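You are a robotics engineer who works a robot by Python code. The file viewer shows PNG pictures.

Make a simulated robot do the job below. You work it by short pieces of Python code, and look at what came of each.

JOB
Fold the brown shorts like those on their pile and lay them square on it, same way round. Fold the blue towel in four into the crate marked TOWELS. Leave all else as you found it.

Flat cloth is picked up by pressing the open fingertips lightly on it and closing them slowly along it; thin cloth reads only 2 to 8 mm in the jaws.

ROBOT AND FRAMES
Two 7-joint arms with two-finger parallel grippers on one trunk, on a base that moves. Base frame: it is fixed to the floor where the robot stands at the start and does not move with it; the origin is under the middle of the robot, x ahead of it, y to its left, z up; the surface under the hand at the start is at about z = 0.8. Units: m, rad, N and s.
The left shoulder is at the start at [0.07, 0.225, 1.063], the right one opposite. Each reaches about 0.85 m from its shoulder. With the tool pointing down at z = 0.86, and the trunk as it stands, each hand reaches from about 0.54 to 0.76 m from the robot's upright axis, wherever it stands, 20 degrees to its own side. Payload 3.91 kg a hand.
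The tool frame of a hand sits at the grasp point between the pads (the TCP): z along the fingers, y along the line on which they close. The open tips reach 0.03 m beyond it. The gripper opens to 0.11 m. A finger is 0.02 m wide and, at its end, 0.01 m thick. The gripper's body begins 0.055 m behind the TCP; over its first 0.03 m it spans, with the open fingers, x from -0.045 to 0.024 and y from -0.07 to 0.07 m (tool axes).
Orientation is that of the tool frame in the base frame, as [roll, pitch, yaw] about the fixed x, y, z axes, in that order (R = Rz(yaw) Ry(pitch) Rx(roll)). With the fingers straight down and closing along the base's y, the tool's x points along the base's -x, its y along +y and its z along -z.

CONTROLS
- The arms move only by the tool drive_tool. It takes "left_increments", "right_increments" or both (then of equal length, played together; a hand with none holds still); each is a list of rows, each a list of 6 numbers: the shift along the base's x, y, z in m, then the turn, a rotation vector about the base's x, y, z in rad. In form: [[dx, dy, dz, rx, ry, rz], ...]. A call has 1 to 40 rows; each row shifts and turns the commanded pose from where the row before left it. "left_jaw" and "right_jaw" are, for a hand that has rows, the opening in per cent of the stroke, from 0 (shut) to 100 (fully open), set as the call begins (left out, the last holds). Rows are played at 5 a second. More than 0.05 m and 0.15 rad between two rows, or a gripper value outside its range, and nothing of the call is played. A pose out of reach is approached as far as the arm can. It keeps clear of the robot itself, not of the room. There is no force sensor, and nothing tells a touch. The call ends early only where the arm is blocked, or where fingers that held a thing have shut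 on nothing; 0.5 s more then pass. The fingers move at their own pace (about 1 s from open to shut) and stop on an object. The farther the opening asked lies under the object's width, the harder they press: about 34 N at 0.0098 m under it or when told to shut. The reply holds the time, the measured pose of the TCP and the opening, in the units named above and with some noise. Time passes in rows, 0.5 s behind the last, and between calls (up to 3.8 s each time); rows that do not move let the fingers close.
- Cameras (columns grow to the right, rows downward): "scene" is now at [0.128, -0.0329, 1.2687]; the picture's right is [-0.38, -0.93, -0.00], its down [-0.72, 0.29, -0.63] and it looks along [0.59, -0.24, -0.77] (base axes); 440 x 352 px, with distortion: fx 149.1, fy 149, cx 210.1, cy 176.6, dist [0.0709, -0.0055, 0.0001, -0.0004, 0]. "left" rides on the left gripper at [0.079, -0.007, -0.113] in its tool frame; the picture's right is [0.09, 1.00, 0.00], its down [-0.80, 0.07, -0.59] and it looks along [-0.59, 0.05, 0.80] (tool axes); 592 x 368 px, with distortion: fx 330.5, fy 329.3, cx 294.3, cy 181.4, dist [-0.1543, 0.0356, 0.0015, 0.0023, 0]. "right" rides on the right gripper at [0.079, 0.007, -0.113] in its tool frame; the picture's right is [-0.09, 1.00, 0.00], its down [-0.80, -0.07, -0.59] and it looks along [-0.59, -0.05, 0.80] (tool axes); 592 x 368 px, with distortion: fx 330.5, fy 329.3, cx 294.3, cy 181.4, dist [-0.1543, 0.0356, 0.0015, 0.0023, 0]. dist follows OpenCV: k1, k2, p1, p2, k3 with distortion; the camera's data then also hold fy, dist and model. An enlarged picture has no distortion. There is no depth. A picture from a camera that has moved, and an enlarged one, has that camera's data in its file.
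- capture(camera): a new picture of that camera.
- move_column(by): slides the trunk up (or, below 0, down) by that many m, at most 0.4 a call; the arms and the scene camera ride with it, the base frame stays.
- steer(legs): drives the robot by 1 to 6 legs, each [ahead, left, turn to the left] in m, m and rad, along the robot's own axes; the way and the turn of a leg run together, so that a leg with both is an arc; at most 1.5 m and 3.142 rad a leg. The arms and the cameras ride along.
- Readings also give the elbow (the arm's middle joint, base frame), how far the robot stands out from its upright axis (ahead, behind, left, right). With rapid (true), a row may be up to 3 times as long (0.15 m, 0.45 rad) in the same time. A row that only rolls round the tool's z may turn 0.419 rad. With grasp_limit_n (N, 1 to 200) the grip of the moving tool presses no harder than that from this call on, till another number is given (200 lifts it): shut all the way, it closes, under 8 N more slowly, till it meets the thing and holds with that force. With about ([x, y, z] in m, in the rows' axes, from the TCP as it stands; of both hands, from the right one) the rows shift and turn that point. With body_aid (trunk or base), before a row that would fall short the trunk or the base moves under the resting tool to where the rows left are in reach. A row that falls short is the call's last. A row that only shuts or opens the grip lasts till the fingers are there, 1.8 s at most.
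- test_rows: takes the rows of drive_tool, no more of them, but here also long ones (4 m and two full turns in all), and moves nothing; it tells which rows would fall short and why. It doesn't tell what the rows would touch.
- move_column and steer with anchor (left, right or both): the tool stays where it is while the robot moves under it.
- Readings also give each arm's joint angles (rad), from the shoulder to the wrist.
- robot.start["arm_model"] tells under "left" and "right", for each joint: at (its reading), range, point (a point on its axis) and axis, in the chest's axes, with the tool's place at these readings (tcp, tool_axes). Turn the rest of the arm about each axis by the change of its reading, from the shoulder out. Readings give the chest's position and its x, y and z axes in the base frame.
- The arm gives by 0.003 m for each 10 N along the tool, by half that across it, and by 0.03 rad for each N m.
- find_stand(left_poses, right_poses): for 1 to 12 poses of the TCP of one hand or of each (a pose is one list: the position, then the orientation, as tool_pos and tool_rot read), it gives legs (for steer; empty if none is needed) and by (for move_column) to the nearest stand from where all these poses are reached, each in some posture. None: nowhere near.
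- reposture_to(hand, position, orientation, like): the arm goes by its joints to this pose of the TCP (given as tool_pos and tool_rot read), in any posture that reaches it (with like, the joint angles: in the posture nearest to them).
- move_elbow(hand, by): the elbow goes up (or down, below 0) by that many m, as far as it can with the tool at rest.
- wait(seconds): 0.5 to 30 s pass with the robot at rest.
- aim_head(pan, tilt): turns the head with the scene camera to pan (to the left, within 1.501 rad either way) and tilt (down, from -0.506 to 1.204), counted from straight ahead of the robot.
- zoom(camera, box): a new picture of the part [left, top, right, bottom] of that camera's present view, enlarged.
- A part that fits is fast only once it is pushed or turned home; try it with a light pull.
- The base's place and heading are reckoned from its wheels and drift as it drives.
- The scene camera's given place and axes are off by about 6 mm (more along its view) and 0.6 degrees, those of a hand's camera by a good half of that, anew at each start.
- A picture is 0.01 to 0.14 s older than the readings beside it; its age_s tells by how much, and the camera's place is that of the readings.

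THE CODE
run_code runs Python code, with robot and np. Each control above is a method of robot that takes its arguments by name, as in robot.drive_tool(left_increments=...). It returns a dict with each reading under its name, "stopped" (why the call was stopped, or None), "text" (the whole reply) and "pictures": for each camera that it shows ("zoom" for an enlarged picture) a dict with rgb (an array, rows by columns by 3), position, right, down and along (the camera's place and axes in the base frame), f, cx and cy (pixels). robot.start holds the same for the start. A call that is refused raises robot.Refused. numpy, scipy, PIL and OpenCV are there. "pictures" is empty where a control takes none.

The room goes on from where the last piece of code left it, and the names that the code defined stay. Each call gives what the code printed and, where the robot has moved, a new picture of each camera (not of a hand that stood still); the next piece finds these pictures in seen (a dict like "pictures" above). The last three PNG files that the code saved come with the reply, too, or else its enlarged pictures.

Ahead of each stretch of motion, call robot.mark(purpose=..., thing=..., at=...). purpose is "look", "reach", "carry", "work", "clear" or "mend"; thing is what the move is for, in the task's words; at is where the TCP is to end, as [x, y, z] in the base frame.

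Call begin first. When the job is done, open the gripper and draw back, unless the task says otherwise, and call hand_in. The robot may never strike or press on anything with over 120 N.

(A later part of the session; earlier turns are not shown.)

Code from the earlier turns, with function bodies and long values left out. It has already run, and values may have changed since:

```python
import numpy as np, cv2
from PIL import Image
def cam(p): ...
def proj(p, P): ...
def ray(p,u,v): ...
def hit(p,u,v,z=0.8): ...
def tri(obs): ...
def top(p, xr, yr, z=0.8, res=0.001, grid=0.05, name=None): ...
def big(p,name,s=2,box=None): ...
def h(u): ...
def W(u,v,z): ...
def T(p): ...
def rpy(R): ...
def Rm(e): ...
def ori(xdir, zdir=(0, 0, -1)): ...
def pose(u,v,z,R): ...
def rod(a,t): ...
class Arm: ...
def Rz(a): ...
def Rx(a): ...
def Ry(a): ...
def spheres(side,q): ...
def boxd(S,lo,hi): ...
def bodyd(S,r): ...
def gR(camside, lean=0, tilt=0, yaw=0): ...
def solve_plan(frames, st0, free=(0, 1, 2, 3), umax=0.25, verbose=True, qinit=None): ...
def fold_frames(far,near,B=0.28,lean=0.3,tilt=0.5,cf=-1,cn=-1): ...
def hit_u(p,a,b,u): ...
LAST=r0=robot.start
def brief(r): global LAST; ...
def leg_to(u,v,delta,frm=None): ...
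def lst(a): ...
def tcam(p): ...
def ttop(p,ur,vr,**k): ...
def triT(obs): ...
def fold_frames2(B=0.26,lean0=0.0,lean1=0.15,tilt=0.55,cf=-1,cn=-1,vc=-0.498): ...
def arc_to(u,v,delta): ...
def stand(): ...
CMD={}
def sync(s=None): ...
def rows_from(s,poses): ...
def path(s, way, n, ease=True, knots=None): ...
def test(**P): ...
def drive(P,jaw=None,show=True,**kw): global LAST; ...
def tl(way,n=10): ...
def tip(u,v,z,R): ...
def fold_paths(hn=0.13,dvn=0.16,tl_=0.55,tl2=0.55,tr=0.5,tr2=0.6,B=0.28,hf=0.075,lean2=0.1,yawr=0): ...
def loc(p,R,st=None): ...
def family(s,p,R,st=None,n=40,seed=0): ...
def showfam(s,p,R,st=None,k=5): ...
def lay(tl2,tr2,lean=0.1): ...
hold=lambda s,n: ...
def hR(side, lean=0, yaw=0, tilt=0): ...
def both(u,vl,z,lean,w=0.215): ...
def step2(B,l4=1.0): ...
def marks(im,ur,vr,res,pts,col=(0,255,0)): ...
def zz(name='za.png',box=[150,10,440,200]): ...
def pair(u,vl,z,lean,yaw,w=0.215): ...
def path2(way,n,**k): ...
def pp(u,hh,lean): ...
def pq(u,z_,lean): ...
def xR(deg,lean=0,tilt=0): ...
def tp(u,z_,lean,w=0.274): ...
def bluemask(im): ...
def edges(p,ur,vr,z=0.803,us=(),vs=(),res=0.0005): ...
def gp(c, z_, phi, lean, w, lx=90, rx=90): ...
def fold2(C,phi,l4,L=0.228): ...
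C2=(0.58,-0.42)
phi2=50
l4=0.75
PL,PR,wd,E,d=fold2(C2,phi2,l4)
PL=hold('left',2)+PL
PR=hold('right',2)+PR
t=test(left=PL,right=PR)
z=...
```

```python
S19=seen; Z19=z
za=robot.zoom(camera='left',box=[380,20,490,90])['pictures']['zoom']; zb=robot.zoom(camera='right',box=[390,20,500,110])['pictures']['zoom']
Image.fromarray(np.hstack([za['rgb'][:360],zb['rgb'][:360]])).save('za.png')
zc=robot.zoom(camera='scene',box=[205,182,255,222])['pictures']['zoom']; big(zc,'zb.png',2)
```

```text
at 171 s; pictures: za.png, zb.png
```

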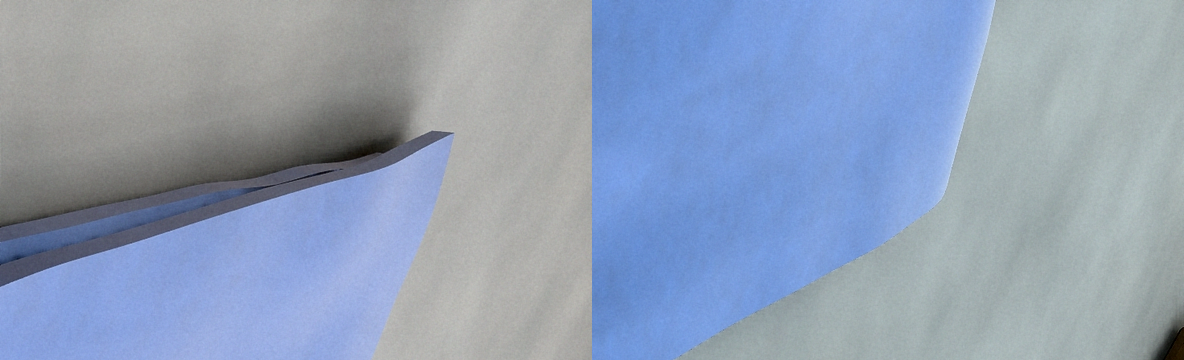

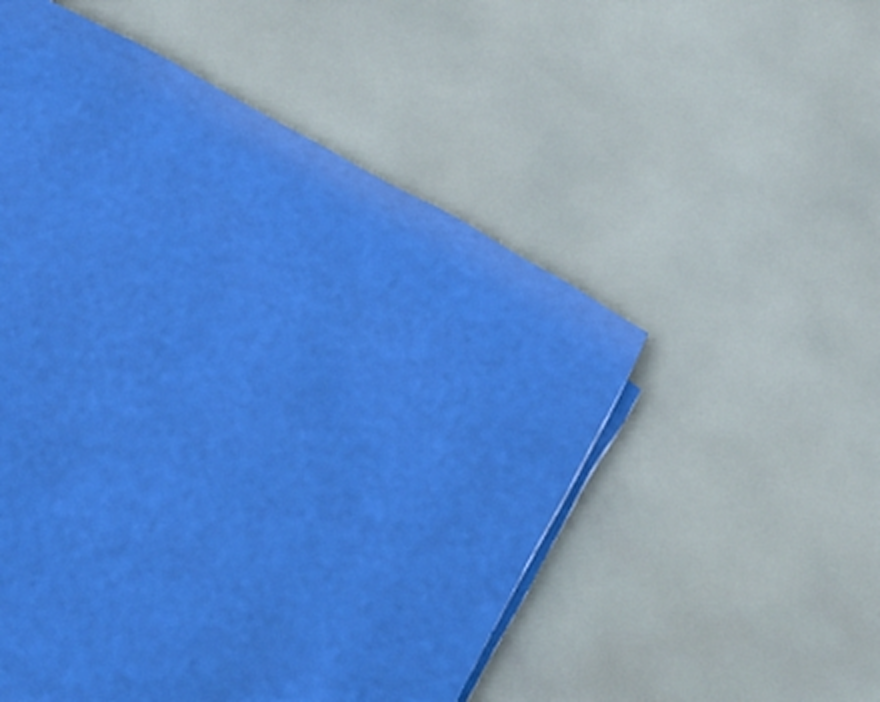

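```python
w=0.271
P1=path2([gp(E-0.012*d,0.8115,phi2,0.75,w)],3)
sv=dict(CMD); CMD['left']=P1[0][-1]; CMD['right']=P1[1][-1]
C3=np.array(C2)-0.008*d
P2=path2([gp(E-0.014*d,0.815,phi2,0.75,w),gp(E-0.04*d,0.824,phi2,0.7,w),gp(E-0.035*d,0.865,phi2+5,0.5,w),gp(E+0.02*d,0.895,phi2+35,0.28,0.27),gp(C3,0.885,phi2+90,0,0.205)],26,knots=[0,0.14,0.27,0.42,0.64,1])
CMD.update(sv)
t=test(left=P1[0]+P2[0],right=P1[1]+P2[1])
CMD['left']=P1[0][-1]; CMD['right']=P1[1][-1]
for s,P_ in (('left',P2[0]),('right',P2[1])):
    R_=np.array(rows_from(s,P_)); print(np.linalg.norm(R_[:,:3],axis=1).max(),np.linalg.norm(R_[:,3:],axis=1).max())
CMD.update(sv)
```

```text
TEST: every row is in reach
0.01614316496094257 0.12948299257901177
0.036489733223899645 0.12948299257901177
at 171 s; pictures: scene
```

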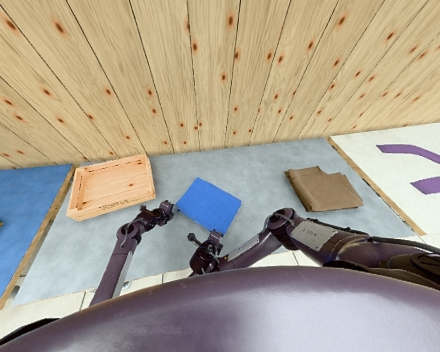

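```python
robot.mark(purpose='work',thing='blue towel',at=lst(W(*P1[0][-1][0])))
r=drive({'left':P1[0],'right':P1[1]},show=False)
robot.mark(purpose='clear',thing='blue towel',at=lst(W(*P2[0][11][0])))
r=drive({'left':P2[0][:12],'right':P2[1][:12]},jaw={'left':0.02,'right':0.02})
z=robot.zoom(camera='scene',box=[160,165,260,245])['pictures']['zoom']; big(z,'za.png',2); Z20=z
ttop(z,(0.33,0.83),(-0.68,-0.16),z=0.806,res=0.0007,name='zb.png')
```

```text
err left [-0.8  0.6  0.3] [ 0.001  0.001 -0.001] open 0.0041
  err right [-0.7  1.2  0.2] [ 0.002 -0.     0.001] open 0.0041
t 176.5 stopped None
left T [ 0.5356 -0.2103  0.8985] open 0.02 q [-0.199, 0.138, -0.021, 1.744, -0.665, -1.0, -1.37]
right T [ 0.3902 -0.4385  0.8973] open 0.0203 q [0.52, 0.407, -1.878, 1.778, 1.25, -1.62, 2.655]
base [ 0.089 -0.372] delta -0.2 chest z 1.4004
left joints allow a turn about the tool's z of : [2.793, -0.873]
right joints allow a turn about the tool's z of : [0.524, -6.283]
  err left [-0.9  0.4  0.9] [-0.001 -0.001 -0.   ] open 0.02
  err right [-0.3  0.3 -0.3] [ 0.001 -0.004  0.002] open 0.0203
at 176 s; pictures: scene, right, left, za.png, zb.png
```

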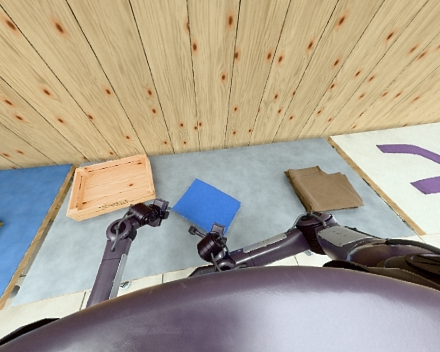

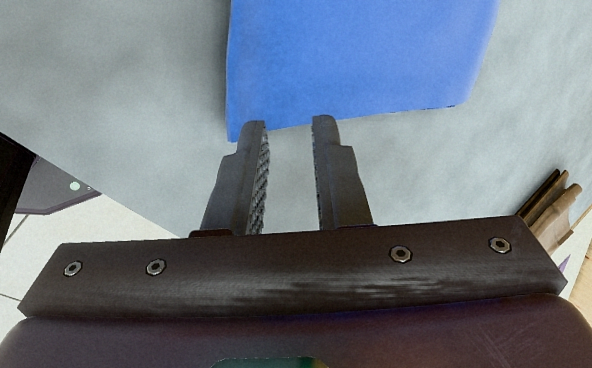

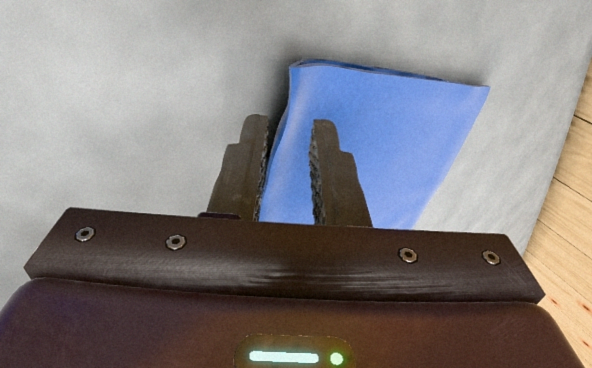

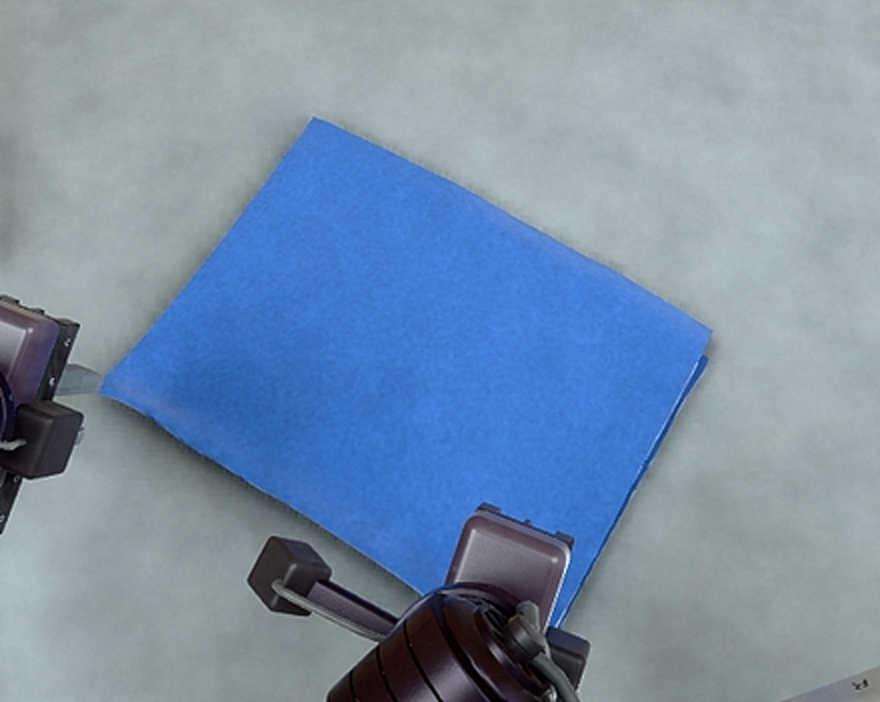

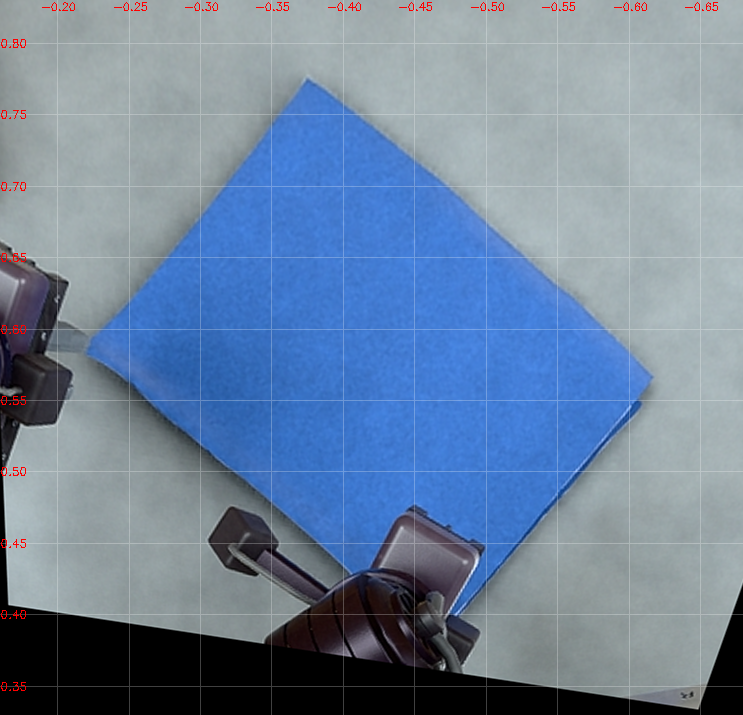

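```python
a_=np.radians(-39.3); d=np.array([np.cos(a_),np.sin(a_)]); n=np.array([-d[1],d[0]])
A0=np.array([0.4755,-0.336]); w3=0.192
C3=A0+d*(0.02+w3/2); phi3=140.7
P=path2([gp(C3+np.array([-0.055,0.045]),0.897,phi2+45,0.22,0.255),gp(C3,0.865,phi3,0,w3)],16,knots=[0,0.45,1])
for s,P_ in (('left',P[0]),('right',P[1])):
    R_=np.array(rows_from(s,P_)); print(np.linalg.norm(R_[:,:3],axis=1).max(),np.linalg.norm(R_[:,3:],axis=1).max())
ex=[gp(C3,0.803,phi3,0,w3),gp(C3,0.90,phi3,0.05,w3),gp(C3+[0.01,0.01],0.98,phi3-8,0.1,w3),gp((0.60,-0.39),1.04,120,0.25,w3),gp((0.66,-0.37),1.08,101,0.35,w3)]
t=test(left=P[0]+[e[0] for e in ex],right=P[1]+[e[1] for e in ex])
```

```text
0.016034782070541292 0.1201546008550835
0.02147612027330466 0.1201546008550835
TEST: every row is in reach
at 176 s; pictures: scene
```

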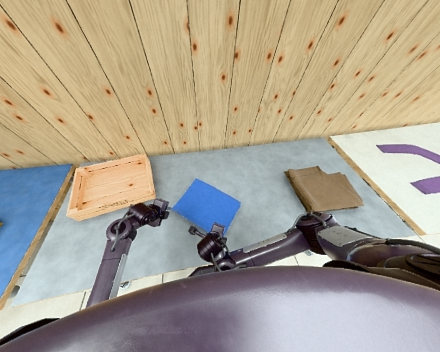

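```python
robot.mark(purpose='reach',thing='blue towel',at=lst(W(*P[0][-1][0])))
r=drive({'left':P[0],'right':P[1]},jaw={'left':0.068,'right':0.068})
```

```text
t 180.8 stopped None
left T [ 0.4906 -0.3483  0.8941] open 0.0676 q [0.019, -0.005, -0.597, 1.564, 0.234, -1.578, -0.319]
right T [ 0.6397 -0.4689  0.8948] open 0.0681 q [0.401, -0.096, -0.23, 1.084, -0.099, -1.494, 1.031]
base [ 0.089 -0.372] delta -0.2 chest z 1.4004
left joints allow a turn about the tool's z of : [4.189, -2.094]
right joints allow a turn about the tool's z of : [1.047, -6.283]
  err left [-0.4  0.3 -0.9] [-0.001 -0.003  0.003] open 0.0676
  err right [ 0.1  1.4 -0.2] [0.006 0.002 0.001] open 0.0681
at 181 s; pictures: scene, right, left
```

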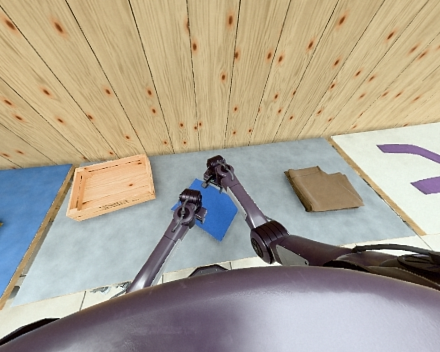

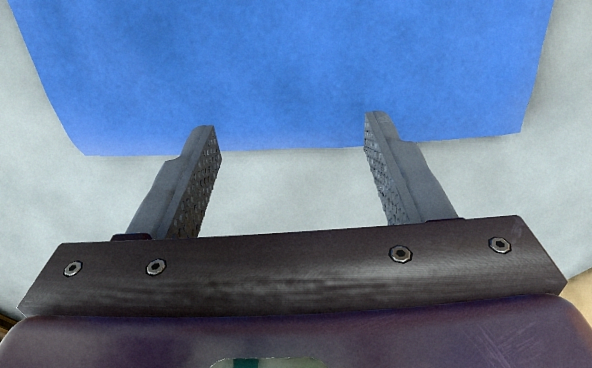

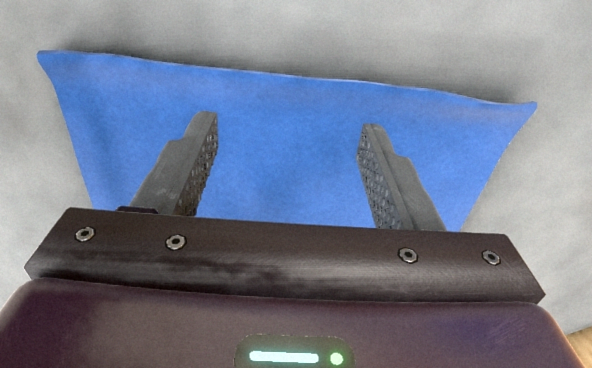

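```python
S21=seen
gl,gr=C3-d*w3/2,C3+d*w3/2
def rel(p,uv,z_,g):
    q=T(hit(p,*uv,z_))[:2]-g; return np.array([q@d,q@n]).round(4)
for uv in ((37,52),(537,103),(290,76)): print('L',rel(S21['left'],uv,0.81,gl))
for uv in ((86,155.5),(521,132),(290,148)): print('R',rel(S21['right'],uv,0.805,gr))
for uv in ((17,20),(553,20)): print('R side',rel(S21['right'],uv,0.806,gr))
for uv in ((88,190),(475,210)): print('L side',rel(S21['left'],uv,0.806,gl))
```

```text
L [-0.021  -0.1657]
L [-0.0152  0.1646]
L [-0.0128 -0.0037]
R [ 0.0311 -0.1621]
R [0.0394 0.1656]
R [ 0.0404 -0.0051]
R side [-0.0712 -0.1666]
R side [-0.0403  0.1643]
L side [ 0.0937 -0.1623]
L side [0.086  0.1622]
at 181 s; pictures: none, as the robot has not moved
```

```python
C3=C3+0.004*d; w3=0.191
P=path2([gp(C3,0.828,phi3,0,w3),gp(C3,0.8026,phi3,0,w3)],7)
robot.mark(purpose='reach',thing='blue towel',at=lst(W(*P[0][-1][0])))
r=drive({'left':P[0],'right':P[1]},show=False)
r=drive({'left':hold('left',13),'right':hold('right',13)},jaw={'left':0,'right':0},grasp_limit_n=7.9)
zz();
z=robot.zoom(camera='scene',box=[160,165,260,245])['pictures']['zoom']; big(z,'zb.png',2)
```

```text
err left [-0.6  0.2  3.7] [-0.002 -0.008  0.003] open 0.0676
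  err right [0.1 1.6 3.3] [ 0.004 -0.001  0.001] open 0.0681
t 190.0 stopped None
left T [ 0.4954 -0.3518  0.8361] open 0.0136 q [0.035, -0.063, -0.546, 1.353, 0.199, -1.398, -0.328]
right T [ 0.6433 -0.4701  0.8362] open 0.0168 q [0.476, -0.106, -0.243, 0.806, -0.07, -1.285, 1.014]
base [ 0.089 -0.372] delta -0.2 chest z 1.4005
left joints allow a turn about the tool's z of : [5.411, -0.524]
right joints allow a turn about the tool's z of : [0.698, -6.283]
  err left [ 1.  -0.3  3.5] [-0.008 -0.009  0.005] open 0.0136
  err right [1.  2.4 3.6] [ 0.003 -0.007  0.001] open 0.0168
at 190 s; pictures: scene, right, left, za.png, zb.png
```

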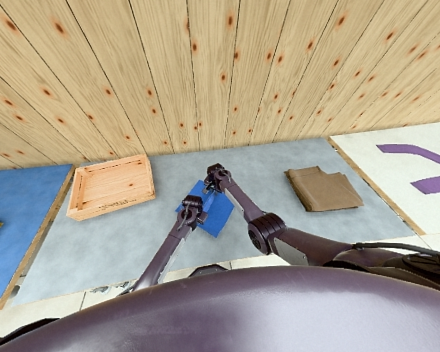

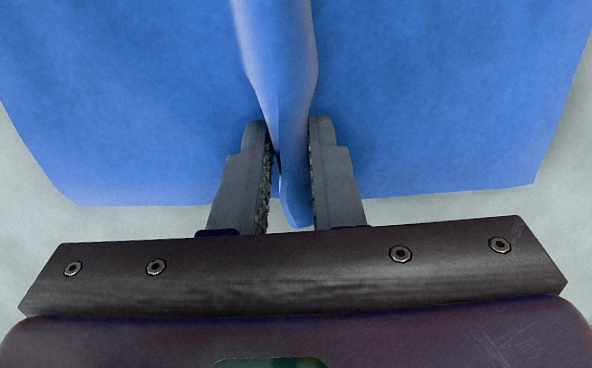

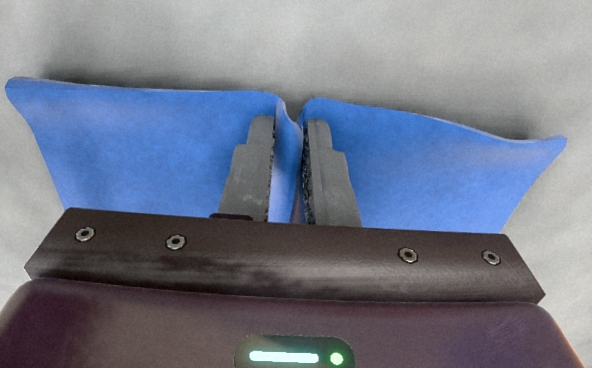

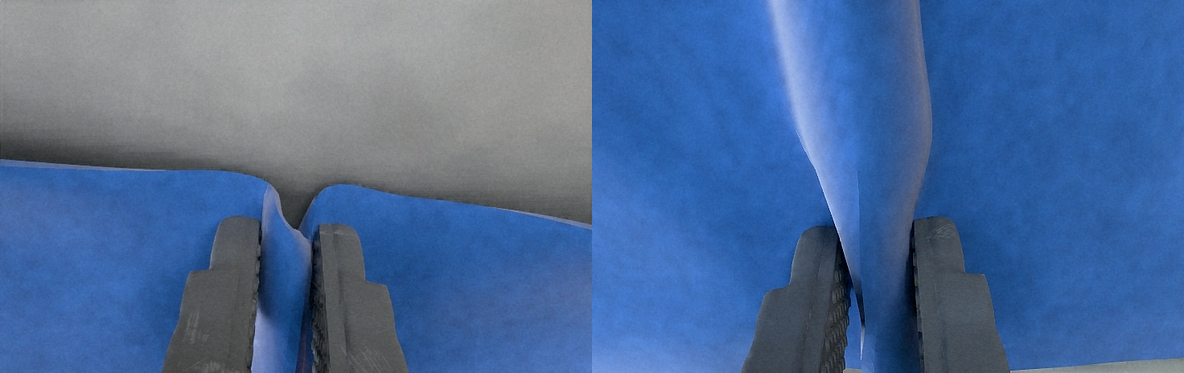

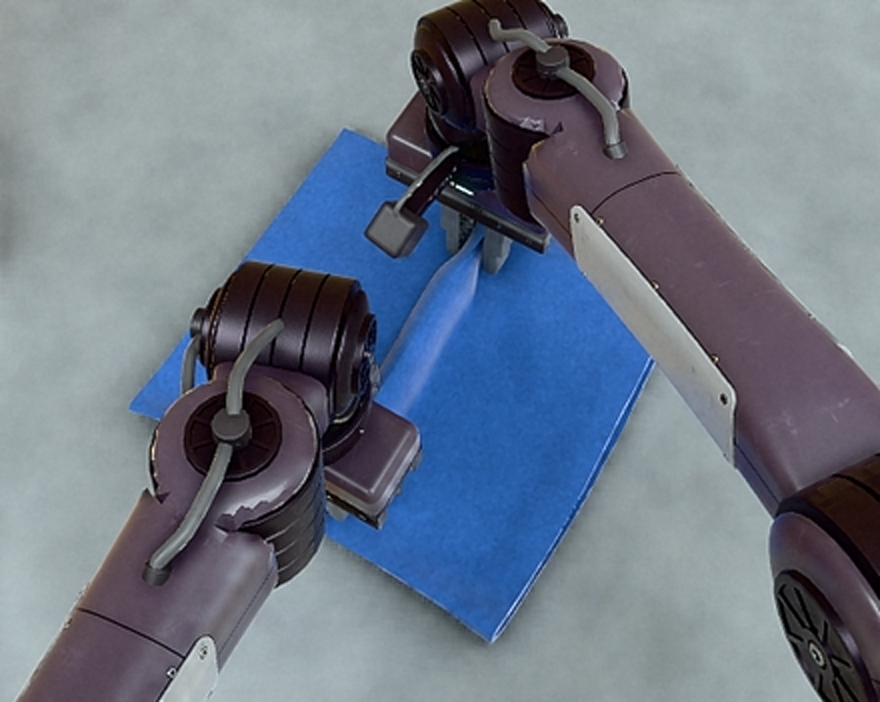

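```python
S22=seen
gl,gr=T(LAST['left_tool_pos'])[:2],T(LAST['right_tool_pos'])[:2]
for uv in ((6,84),(567,139)): print('L',rel(S22['left'],uv,0.812,gl))
for uv in ((50,185),(520,210)): print('L side',rel(S22['left'],uv,0.806,gl))
for uv in ((78,205),(534,183)): print('R',rel(S22['right'],uv,0.805,gr))
for uv in ((3,105),(588,25)): print('R side',rel(S22['right'],uv,0.806,gr))
print(n,d)
```

```text
L [-0.0225 -0.1397]
L [-0.0182  0.1394]
L side [ 0.0436 -0.1431]
L side [0.0363 0.144 ]
R [ 0.0343 -0.1367]
R [0.0423 0.14  ]
R side [-0.0354 -0.1474]
R side [-0.0482  0.1362]
[0.63338087 0.77384021] [ 0.77384021 -0.63338087]
at 190 s; pictures: none, as the robot has not moved
```

```python
vm=stand()[1]
way=[gp(C3,0.90,phi3,0.05,w3),gp(C3+[0.01,0.005],0.975,phi3-6,0.15,w3),gp((0.64,-0.39),1.045,113,0.45,w3),gp((0.73,vm),1.07,90,0.7,w3)]
P=path2(way,20,knots=[0,0.25,0.45,0.75,1])
PL=hold('left',3)+P[0]; PR=hold('right',3)+P[1]
for s,P_ in (('left',PL),('right',PR)):
    R_=np.array(rows_from(s,P_)); print(np.linalg.norm(R_[:,:3],axis=1).max(),np.linalg.norm(R_[:,3:],axis=1).max())
cc=0.722
ex=[gp((cc+o,vm),z_,90,l,w3) for o,z_,l in ((0.11,1.0,0.9),(0.12,0.95,0.9),(0.07,0.935,0.8),(0.0,0.89,0.5),(-0.045,0.835,0.25),(-0.075,0.85,0.2),(-0.08,0.95,0.2))]
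t=test(left=PL+[e[0] for e in ex],right=PR+[e[1] for e in ex])
```

```text
0.025127063603182582 0.10300944504122689
0.02425540788495842 0.10300944504122689
TEST: right hand would fall short: row 17 (row 17: the arm would meet the robot's body; short by 0.008 m and 0.07 rad; another posture of the arm reaches the last pose; with body_aid the robot looks for a place from which the rows are in reach)
at 190 s; pictures: scene
```

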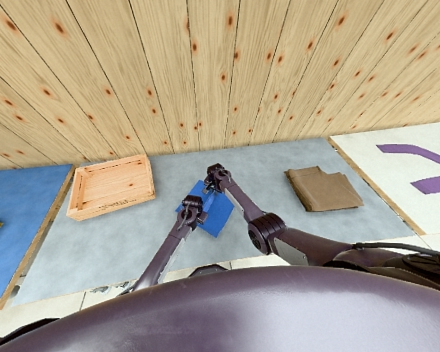

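```python
cands={'a':[gp(C3,0.90,phi3,0.05,w3),gp(C3+[0.01,0.0],0.975,phi3-8,0.2,w3),gp((0.63,-0.41),1.035,108,0.5,w3),gp((0.73,vm),1.06,90,0.7,w3)],
'b':[gp(C3,0.90,phi3,0.05,w3),gp(C3+[0.01,0.0],0.972,phi3-10,0.15,w3),gp((0.62,-0.41),1.01,105,0.4,w3),gp((0.73,vm),1.06,90,0.7,w3)],
'c':[gp(C3,0.90,phi3,0.05,w3),gp(C3+[0.01,0.0],0.972,phi3-10,0.15,w3),gp((0.64,-0.42),1.02,108,0.45,w3),gp((0.73,vm-0.02),1.06,90,0.7,w3)]}
ok=None
for k,way in cands.items():
    P=path2(way,20,knots=[0,0.25,0.45,0.75,1])
    PL=hold('left',3)+P[0]; PR=hold('right',3)+P[1]
    print(k,[np.linalg.norm(np.array(rows_from(s,P_))[:,3:],axis=1).max().round(3) for s,P_ in (('left',PL),('right',PR))])
    t=test(left=PL+[e[0] for e in ex],right=PR+[e[1] for e in ex])
    if 'every row' in t['text'] and ok is None: ok=(PL,PR)
```

```text
a [np.float64(0.112), np.float64(0.112)]
TEST: every row is in reach
b [np.float64(0.11), np.float64(0.11)]
TEST: every row is in reach
c [np.float64(0.106), np.float64(0.106)]
TEST: every row is in reach
at 190 s; pictures: scene
```

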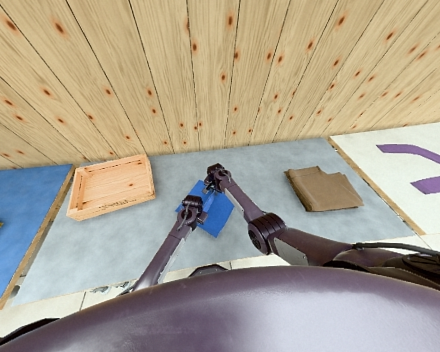

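```python
PL,PR=ok
robot.mark(purpose='carry',thing='blue towel',at=lst(W(*PL[-1][0])))
r=drive({'left':PL,'right':PR},jaw={'left':0,'right':0},grasp_limit_n=35)
z=robot.zoom(camera='scene',box=[130,115,260,220])['pictures']['zoom']; big(z,'za.png',2)
```

```text
t 197.9 stopped None
left T [ 0.7096 -0.2778  1.0825] open 0.0084 q [1.7, 0.431, -2.084, 1.607, -0.81, -0.545, 1.103]
right T [ 0.7104 -0.4682  1.0831] open 0.0099 q [0.335, 0.044, -0.483, 1.646, 0.463, -1.269, 1.593]
base [ 0.089 -0.372] delta -0.2 chest z 1.3997
left joints allow a turn about the tool's z of : [4.363, -4.887]
right joints allow a turn about the tool's z of : [0.698, -6.283]
  err left [-1.1  0.  -0.4] [-0.     0.     0.002] open 0.0084
  err right [-0.2  0.6  0.2] [-0.002  0.    -0.001] open 0.0099
at 198 s; pictures: scene, right, left, za.png
```

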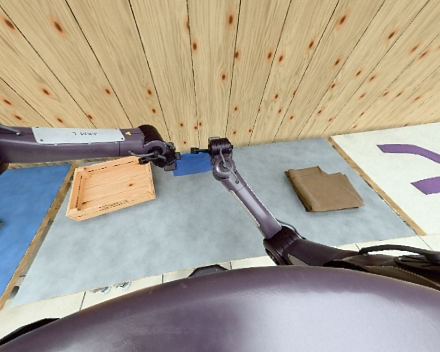

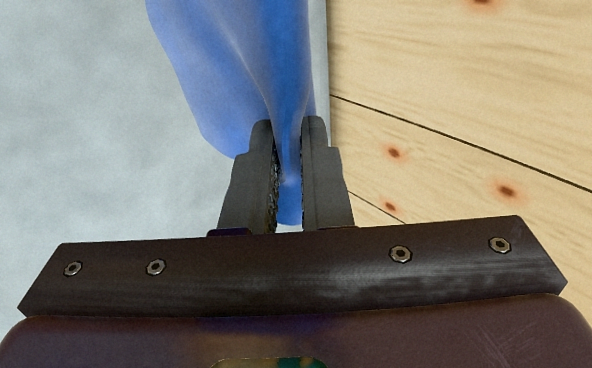

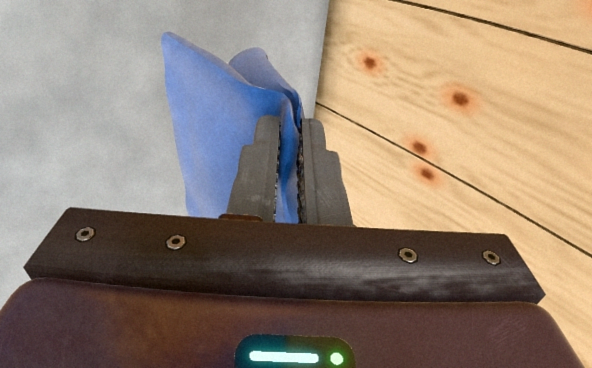

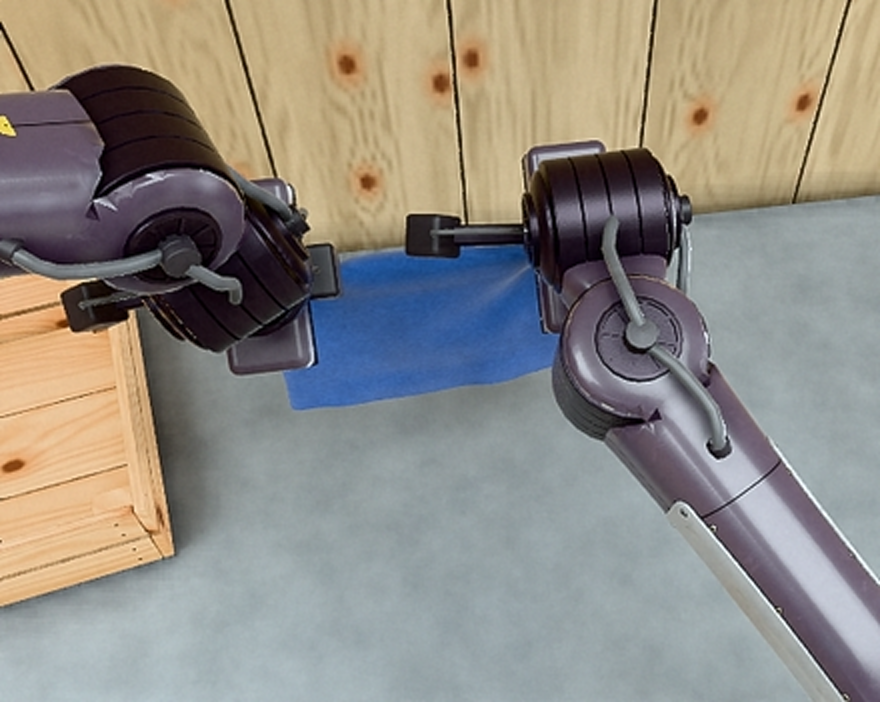

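```python
S23=seen
z=robot.zoom(camera='scene',box=[55,140,175,236])['pictures']['zoom']; big(z,'za.png',2); Z23=z
ttop(z,(0.5,1.1),(-0.25,0.45),z=0.8,res=0.001,name='zb.png')
```

```text
at 199 s; pictures: za.png, zb.png
```

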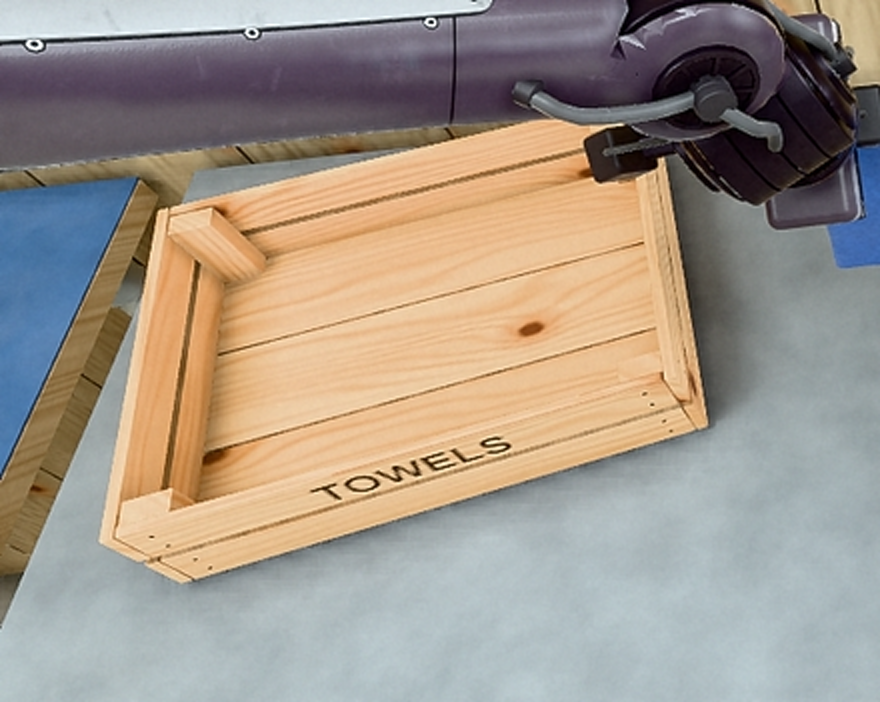

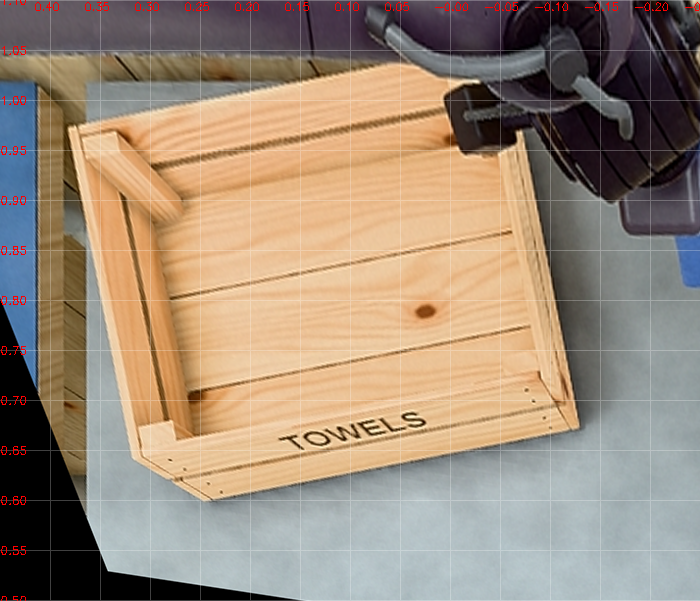

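```python
L=arc_to(0.162,-0.017,11); print(L)
robot.mark(purpose='carry',thing='blue towel',at=lst(W(0.753,0.195,1.083)))
r=robot.steer(legs=[L]); brief(r); sync()
z=robot.zoom(camera='scene',box=[125,130,265,242])['pictures']['zoom']; big(z,'za.png',2); Z24=z
```

```text
[0.10669209769928568, 0.3475142335842981, 0.1947300918301276]
t 202.4 stopped None
left T [0.7489 0.202  1.0822] open 0.0084 q [1.71, 0.422, -2.105, 1.606, -0.799, -0.538, 1.114]
right T [0.7867 0.0159 1.0824] open 0.0099 q [0.33, 0.038, -0.478, 1.644, 0.459, -1.258, 1.593]
base [ 0.156 -0.017] delta 11.2 chest z 1.4008
at 202 s; pictures: scene, right, left, za.png
```

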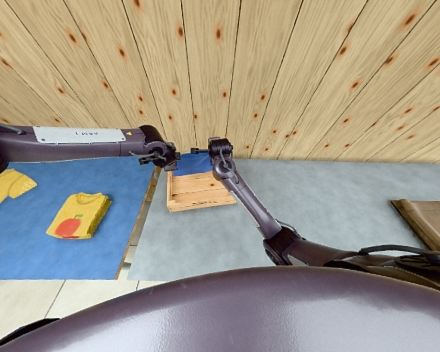

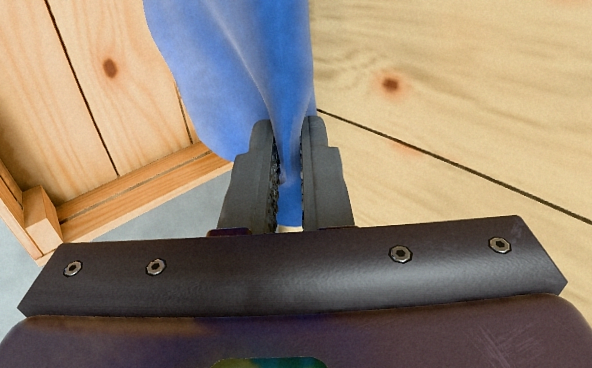

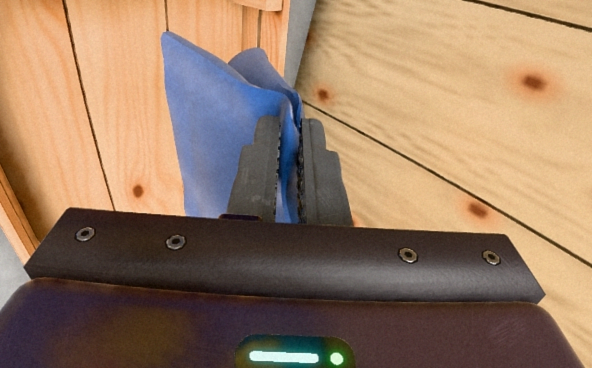

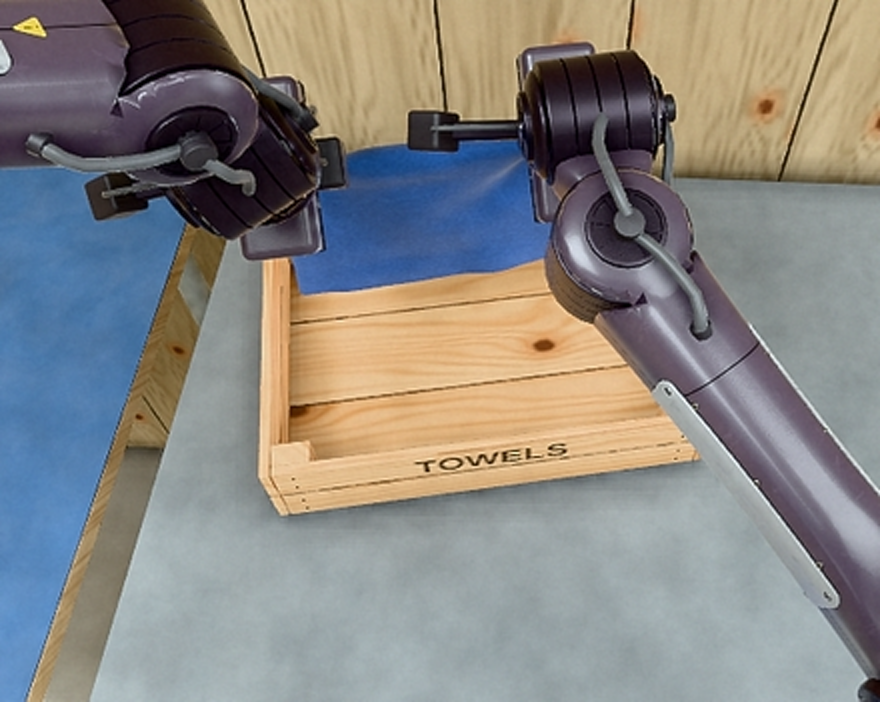

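```python
S24=seen
zl=robot.zoom(camera='left',box=[100,0,330,230])['pictures']['zoom']
print('knot',triT([(Z24,h(543),h(345)),(S24['left'],138,191),(S24['right'],110.5,68)]))
print('knot LR',triT([(S24['left'],138,191),(S24['right'],110.5,68)]))
print('towel near-left end',triT([(Z24,h(301),h(293)),(S24['left'],164,33)]))
ur=(0.55,1.0); vr=(-0.18,0.36)
a=ttop(Z24,ur,vr,z=0.81,res=0.0012); b=ttop(S24['left'],ur,vr,z=0.81,res=0.0012); c=ttop(S24['right'],ur,vr,z=0.81,res=0.0012)
a2=ttop(Z24,ur,vr,z=0.89,res=0.0012); b2=ttop(S24['left'],ur,vr,z=0.89,res=0.0012); c2=ttop(S24['right'],ur,vr,z=0.89,res=0.0012)
Image.fromarray(np.vstack([np.hstack([a,b,c]),np.hstack([a2,b2,c2])])).save('za.png')
for uv in ((289,516),(697,461)): print('bottom',T(hit(Z24,h(uv[0]),h(uv[1]),0.8)).round(3))
for zt in (0.88,0.885,0.89): print('top',zt,T(hit(Z24,h(258),h(479),zt)).round(3))
print('bottom-left outer',T(hit(Z24,h(279),h(515),0.8)).round(3))
```

```text
knot (array([0.7787, 0.0161, 0.812 ]), array([0.0054, 0.0021, 0.0036]))
knot LR (array([0.7766, 0.0185, 0.8122]), array([0.0011, 0.0011]))
towel near-left end (array([0.7563, 0.226 , 0.9213]), array([0.002, 0.002]))
bottom [0.602 0.231 0.8  ]
bottom [ 0.672 -0.134  0.8  ]
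top 0.88 [0.601 0.239 0.88 ]
top 0.885 [0.599 0.237 0.885]
top 0.89 [0.596 0.236 0.89 ]
bottom-left outer [0.602 0.24  0.8  ]
at 205 s; pictures: za.png
```

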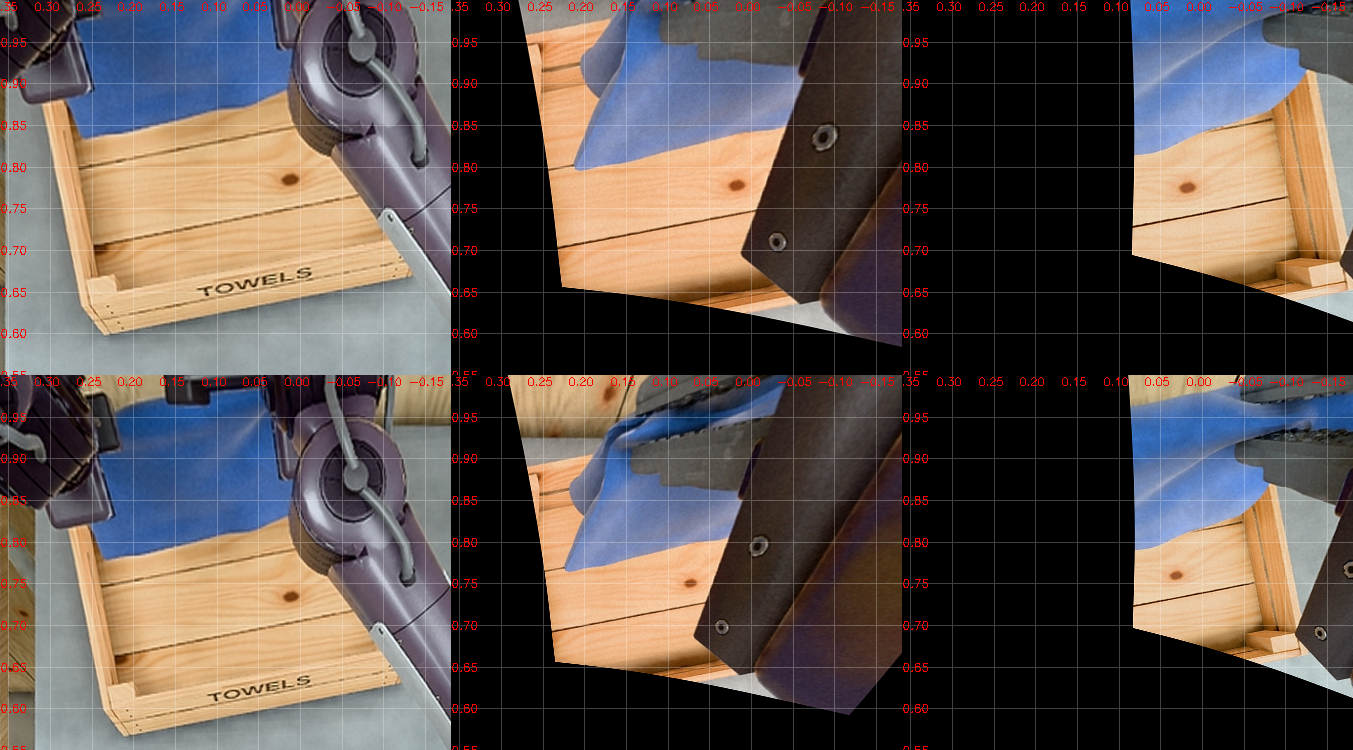

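```python
ca=np.radians(11); ax=np.array([np.cos(ca),np.sin(ca)]); lt=np.array([-ax[1],ax[0]]); CC=np.array([0.777,0.082]); zf=0.812
def cp(o,hh,lean): return gp(CC+o*ax+0.011*lt,zf+hh,101,lean,w3)
way=[cp(0.07,0.195,0.85),cp(0.092,0.157,0.9),cp(0.12,0.139,0.9),cp(0.10,0.126,0.85),cp(0.05,0.112,0.7),cp(-0.005,0.078,0.48),cp(-0.038,0.04,0.32),cp(-0.048,0.023,0.26)]
PL,PR=path2(way,30,knots=[0,0.18,0.29,0.40,0.49,0.62,0.77,0.91,1])
ex=[cp(-0.07,0.035,0.12),cp(-0.072,0.08,0.1),cp(-0.10,0.16,0.1)]
t=test(left=PL+[e[0] for e in ex],right=PR+[e[1] for e in ex])
if 'every row' in t['text']:
    robot.mark(purpose='carry',thing='blue towel',at=lst(W(*PL[-1][0])))
    r=drive({'left':PL,'right':PR})
    z=robot.zoom(camera='scene',box=[150,145,250,225])['pictures']['zoom']; big(z,'za.png',2)
```

```text
TEST: every row is in reach
t 211.8 stopped None
left T [0.702  0.175  0.8651] open 0.0081 q [1.22, 0.171, -2.03, 0.972, -0.778, -0.218, 0.852]
right T [ 0.7384 -0.0125  0.8645] open 0.0093 q [0.286, -0.105, -0.246, 1.127, 0.239, -1.161, 1.6]
base [ 0.156 -0.017] delta 11.2 chest z 1.4005
left joints allow a turn about the tool's z of : [4.189, -4.363]
right joints allow a turn about the tool's z of : [0.175, -6.283]
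  err left [-0.  -1.   1.1] [-0.001 -0.004 -0.003] open 0.0081
  err right [-0.  -0.9  0.5] [ 0.003 -0.003  0.002] open 0.0093
at 212 s; pictures: scene, right, left, za.png
```

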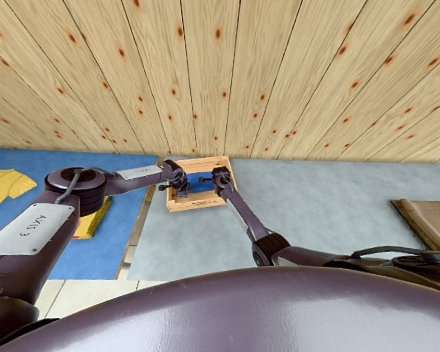

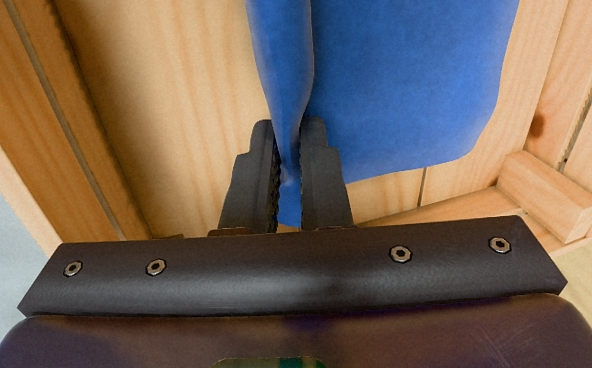

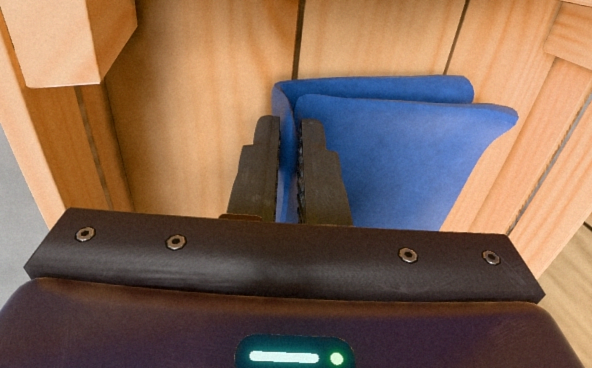

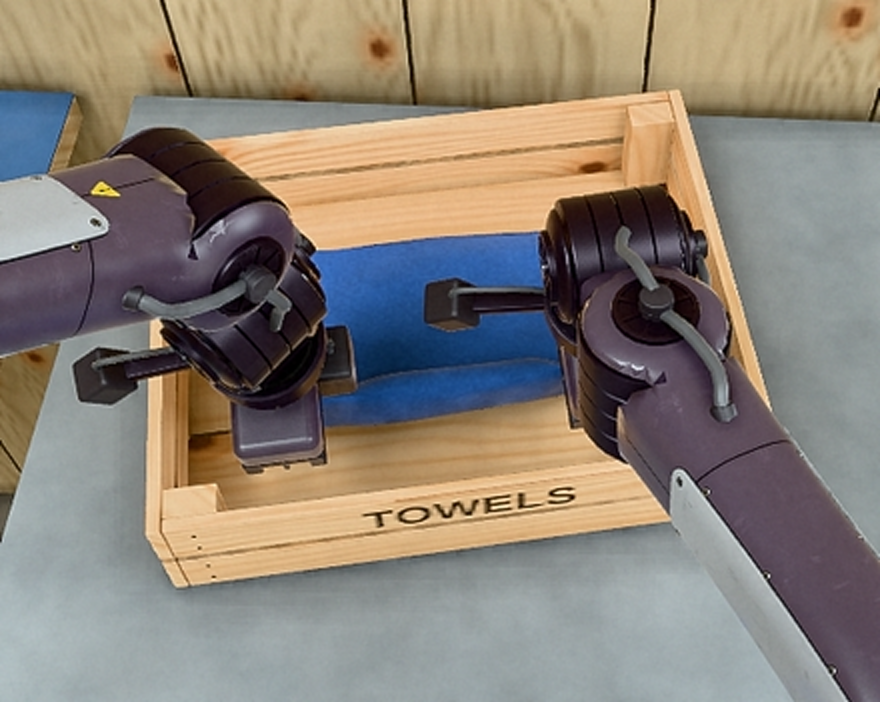

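```python
S25=seen
def crel(p,uv,z_):
    q=T(hit(p,*uv,z_))[:2]-CC; return np.array([q@ax,q@lt]).round(4)
for z_ in (0.816,0.822): print('lower end',z_,crel(S25['left'],(473,90),z_))
for z_ in (0.826,0.832): print('top end',z_,crel(S25['left'],(518,117),z_),crel(S25['left'],(470,175),z_-0.004))
for z_ in (0.82,0.826): print('right top end',z_,crel(S25['right'],(472,152),z_),crel(S25['right'],(510,50),z_))
za=robot.zoom(camera='left',box=[250,50,540,230])['pictures']['zoom']; big(za,'za.png',2)
zb=robot.zoom(camera='right',box=[250,0,560,230])['pictures']['zoom']; big(zb,'zb.png',1.6)
```

```text
lower end 0.816 [0.0733 0.1231]
lower end 0.822 [0.0669 0.1255]
top end 0.826 [0.1129 0.1088] [0.0971 0.0582]
top end 0.832 [0.1045 0.1119] [0.0895 0.0632]
right top end 0.82 [ 0.083  -0.1333] [ 0.0952 -0.0623]
right top end 0.826 [ 0.0768 -0.1285] [ 0.0885 -0.0602]
at 214 s; pictures: za.png, zb.png
```

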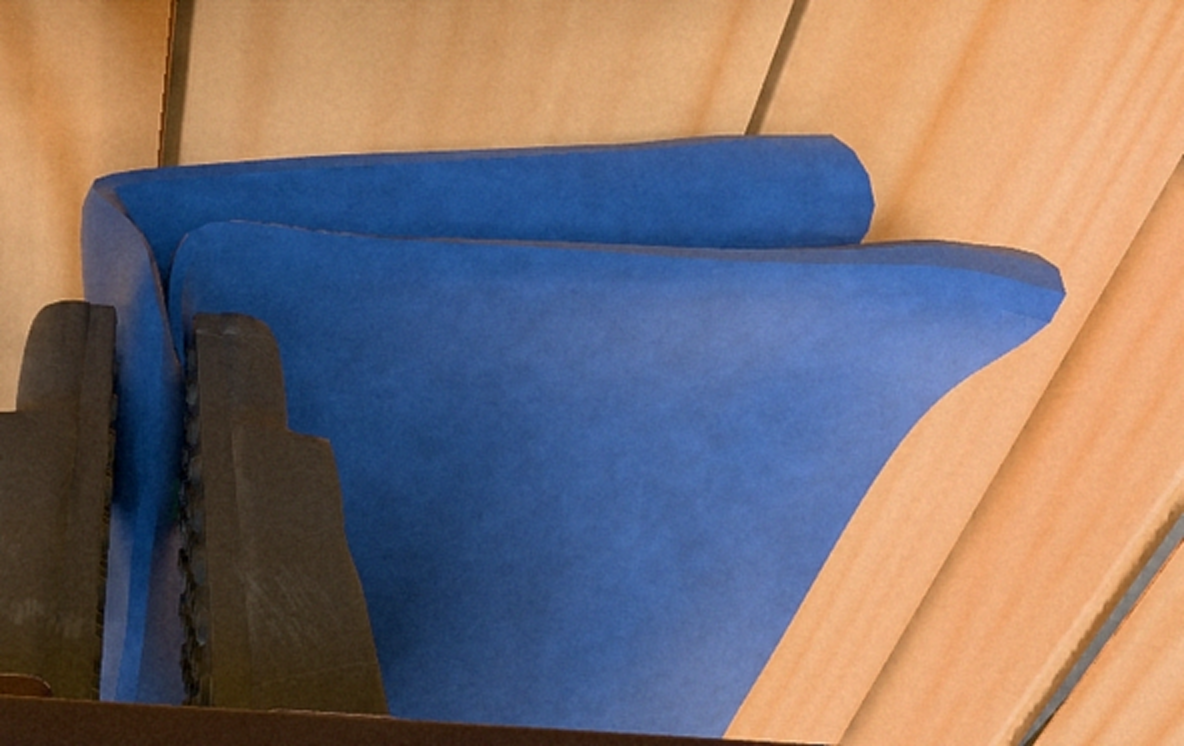

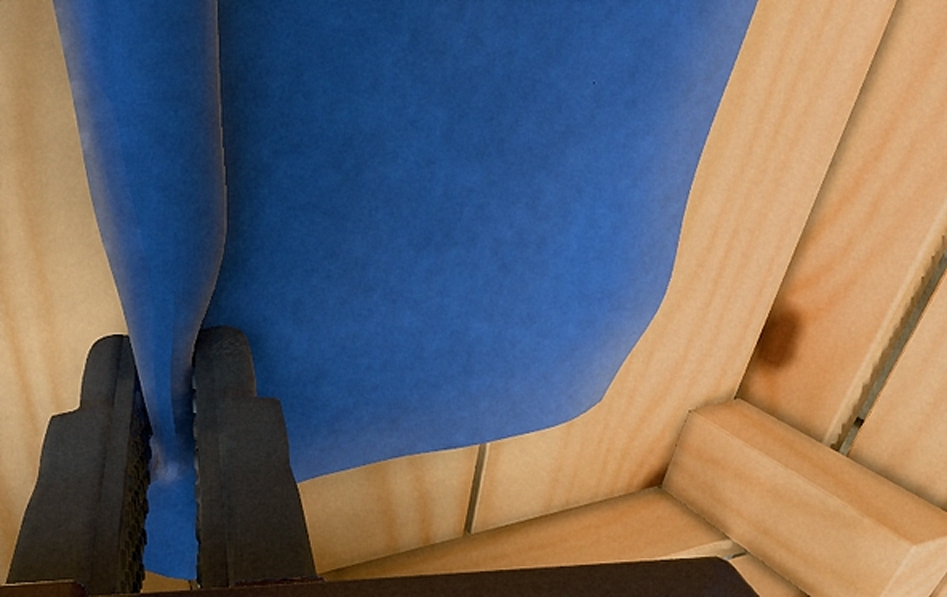

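```python
P=path2([cp(-0.066,0.027,0.17),cp(-0.082,0.036,0.08),cp(-0.085,0.085,0.08),cp(-0.13,0.17,0.2),cp(-0.24,0.20,0.4)],20,knots=[0,0.17,0.33,0.52,0.76,1])
PL=hold('left',2)+P[0]; PR=hold('right',2)+P[1]
t=test(left=PL,right=PR)
if 'every row' in t['text']:
    robot.mark(purpose='clear',thing='blue towel',at=lst(W(*PL[-1][0])))
    r=drive({'left':PL,'right':PR},jaw={'left':0.03,'right':0.03})
    z=robot.zoom(camera='scene',box=[150,145,250,225])['pictures']['zoom']; big(z,'za.png',2)
```

```text
TEST: every row is in reach
t 223.7 stopped None
left T [0.51   0.1384 1.0402] open 0.0302 q [1.564, 0.454, -1.997, 2.173, -1.264, -0.649, 1.693]
right T [ 0.5461 -0.0503  1.0398] open 0.0302 q [-0.112, 0.515, -0.716, 2.286, 0.382, -1.571, 2.047]
base [ 0.156 -0.017] delta 11.2 chest z 1.4005
left joints allow a turn about the tool's z of : [5.061, -1.396]
right joints allow a turn about the tool's z of : [1.396, -5.934]
  err left [ 0.3 -0.2  0.6] [ 0.001 -0.004 -0.001] open 0.0302
  err right [-0.  -1.3  0.2] [ 0.006 -0.003  0.   ] open 0.0302
at 224 s; pictures: scene, right, left, za.png
```

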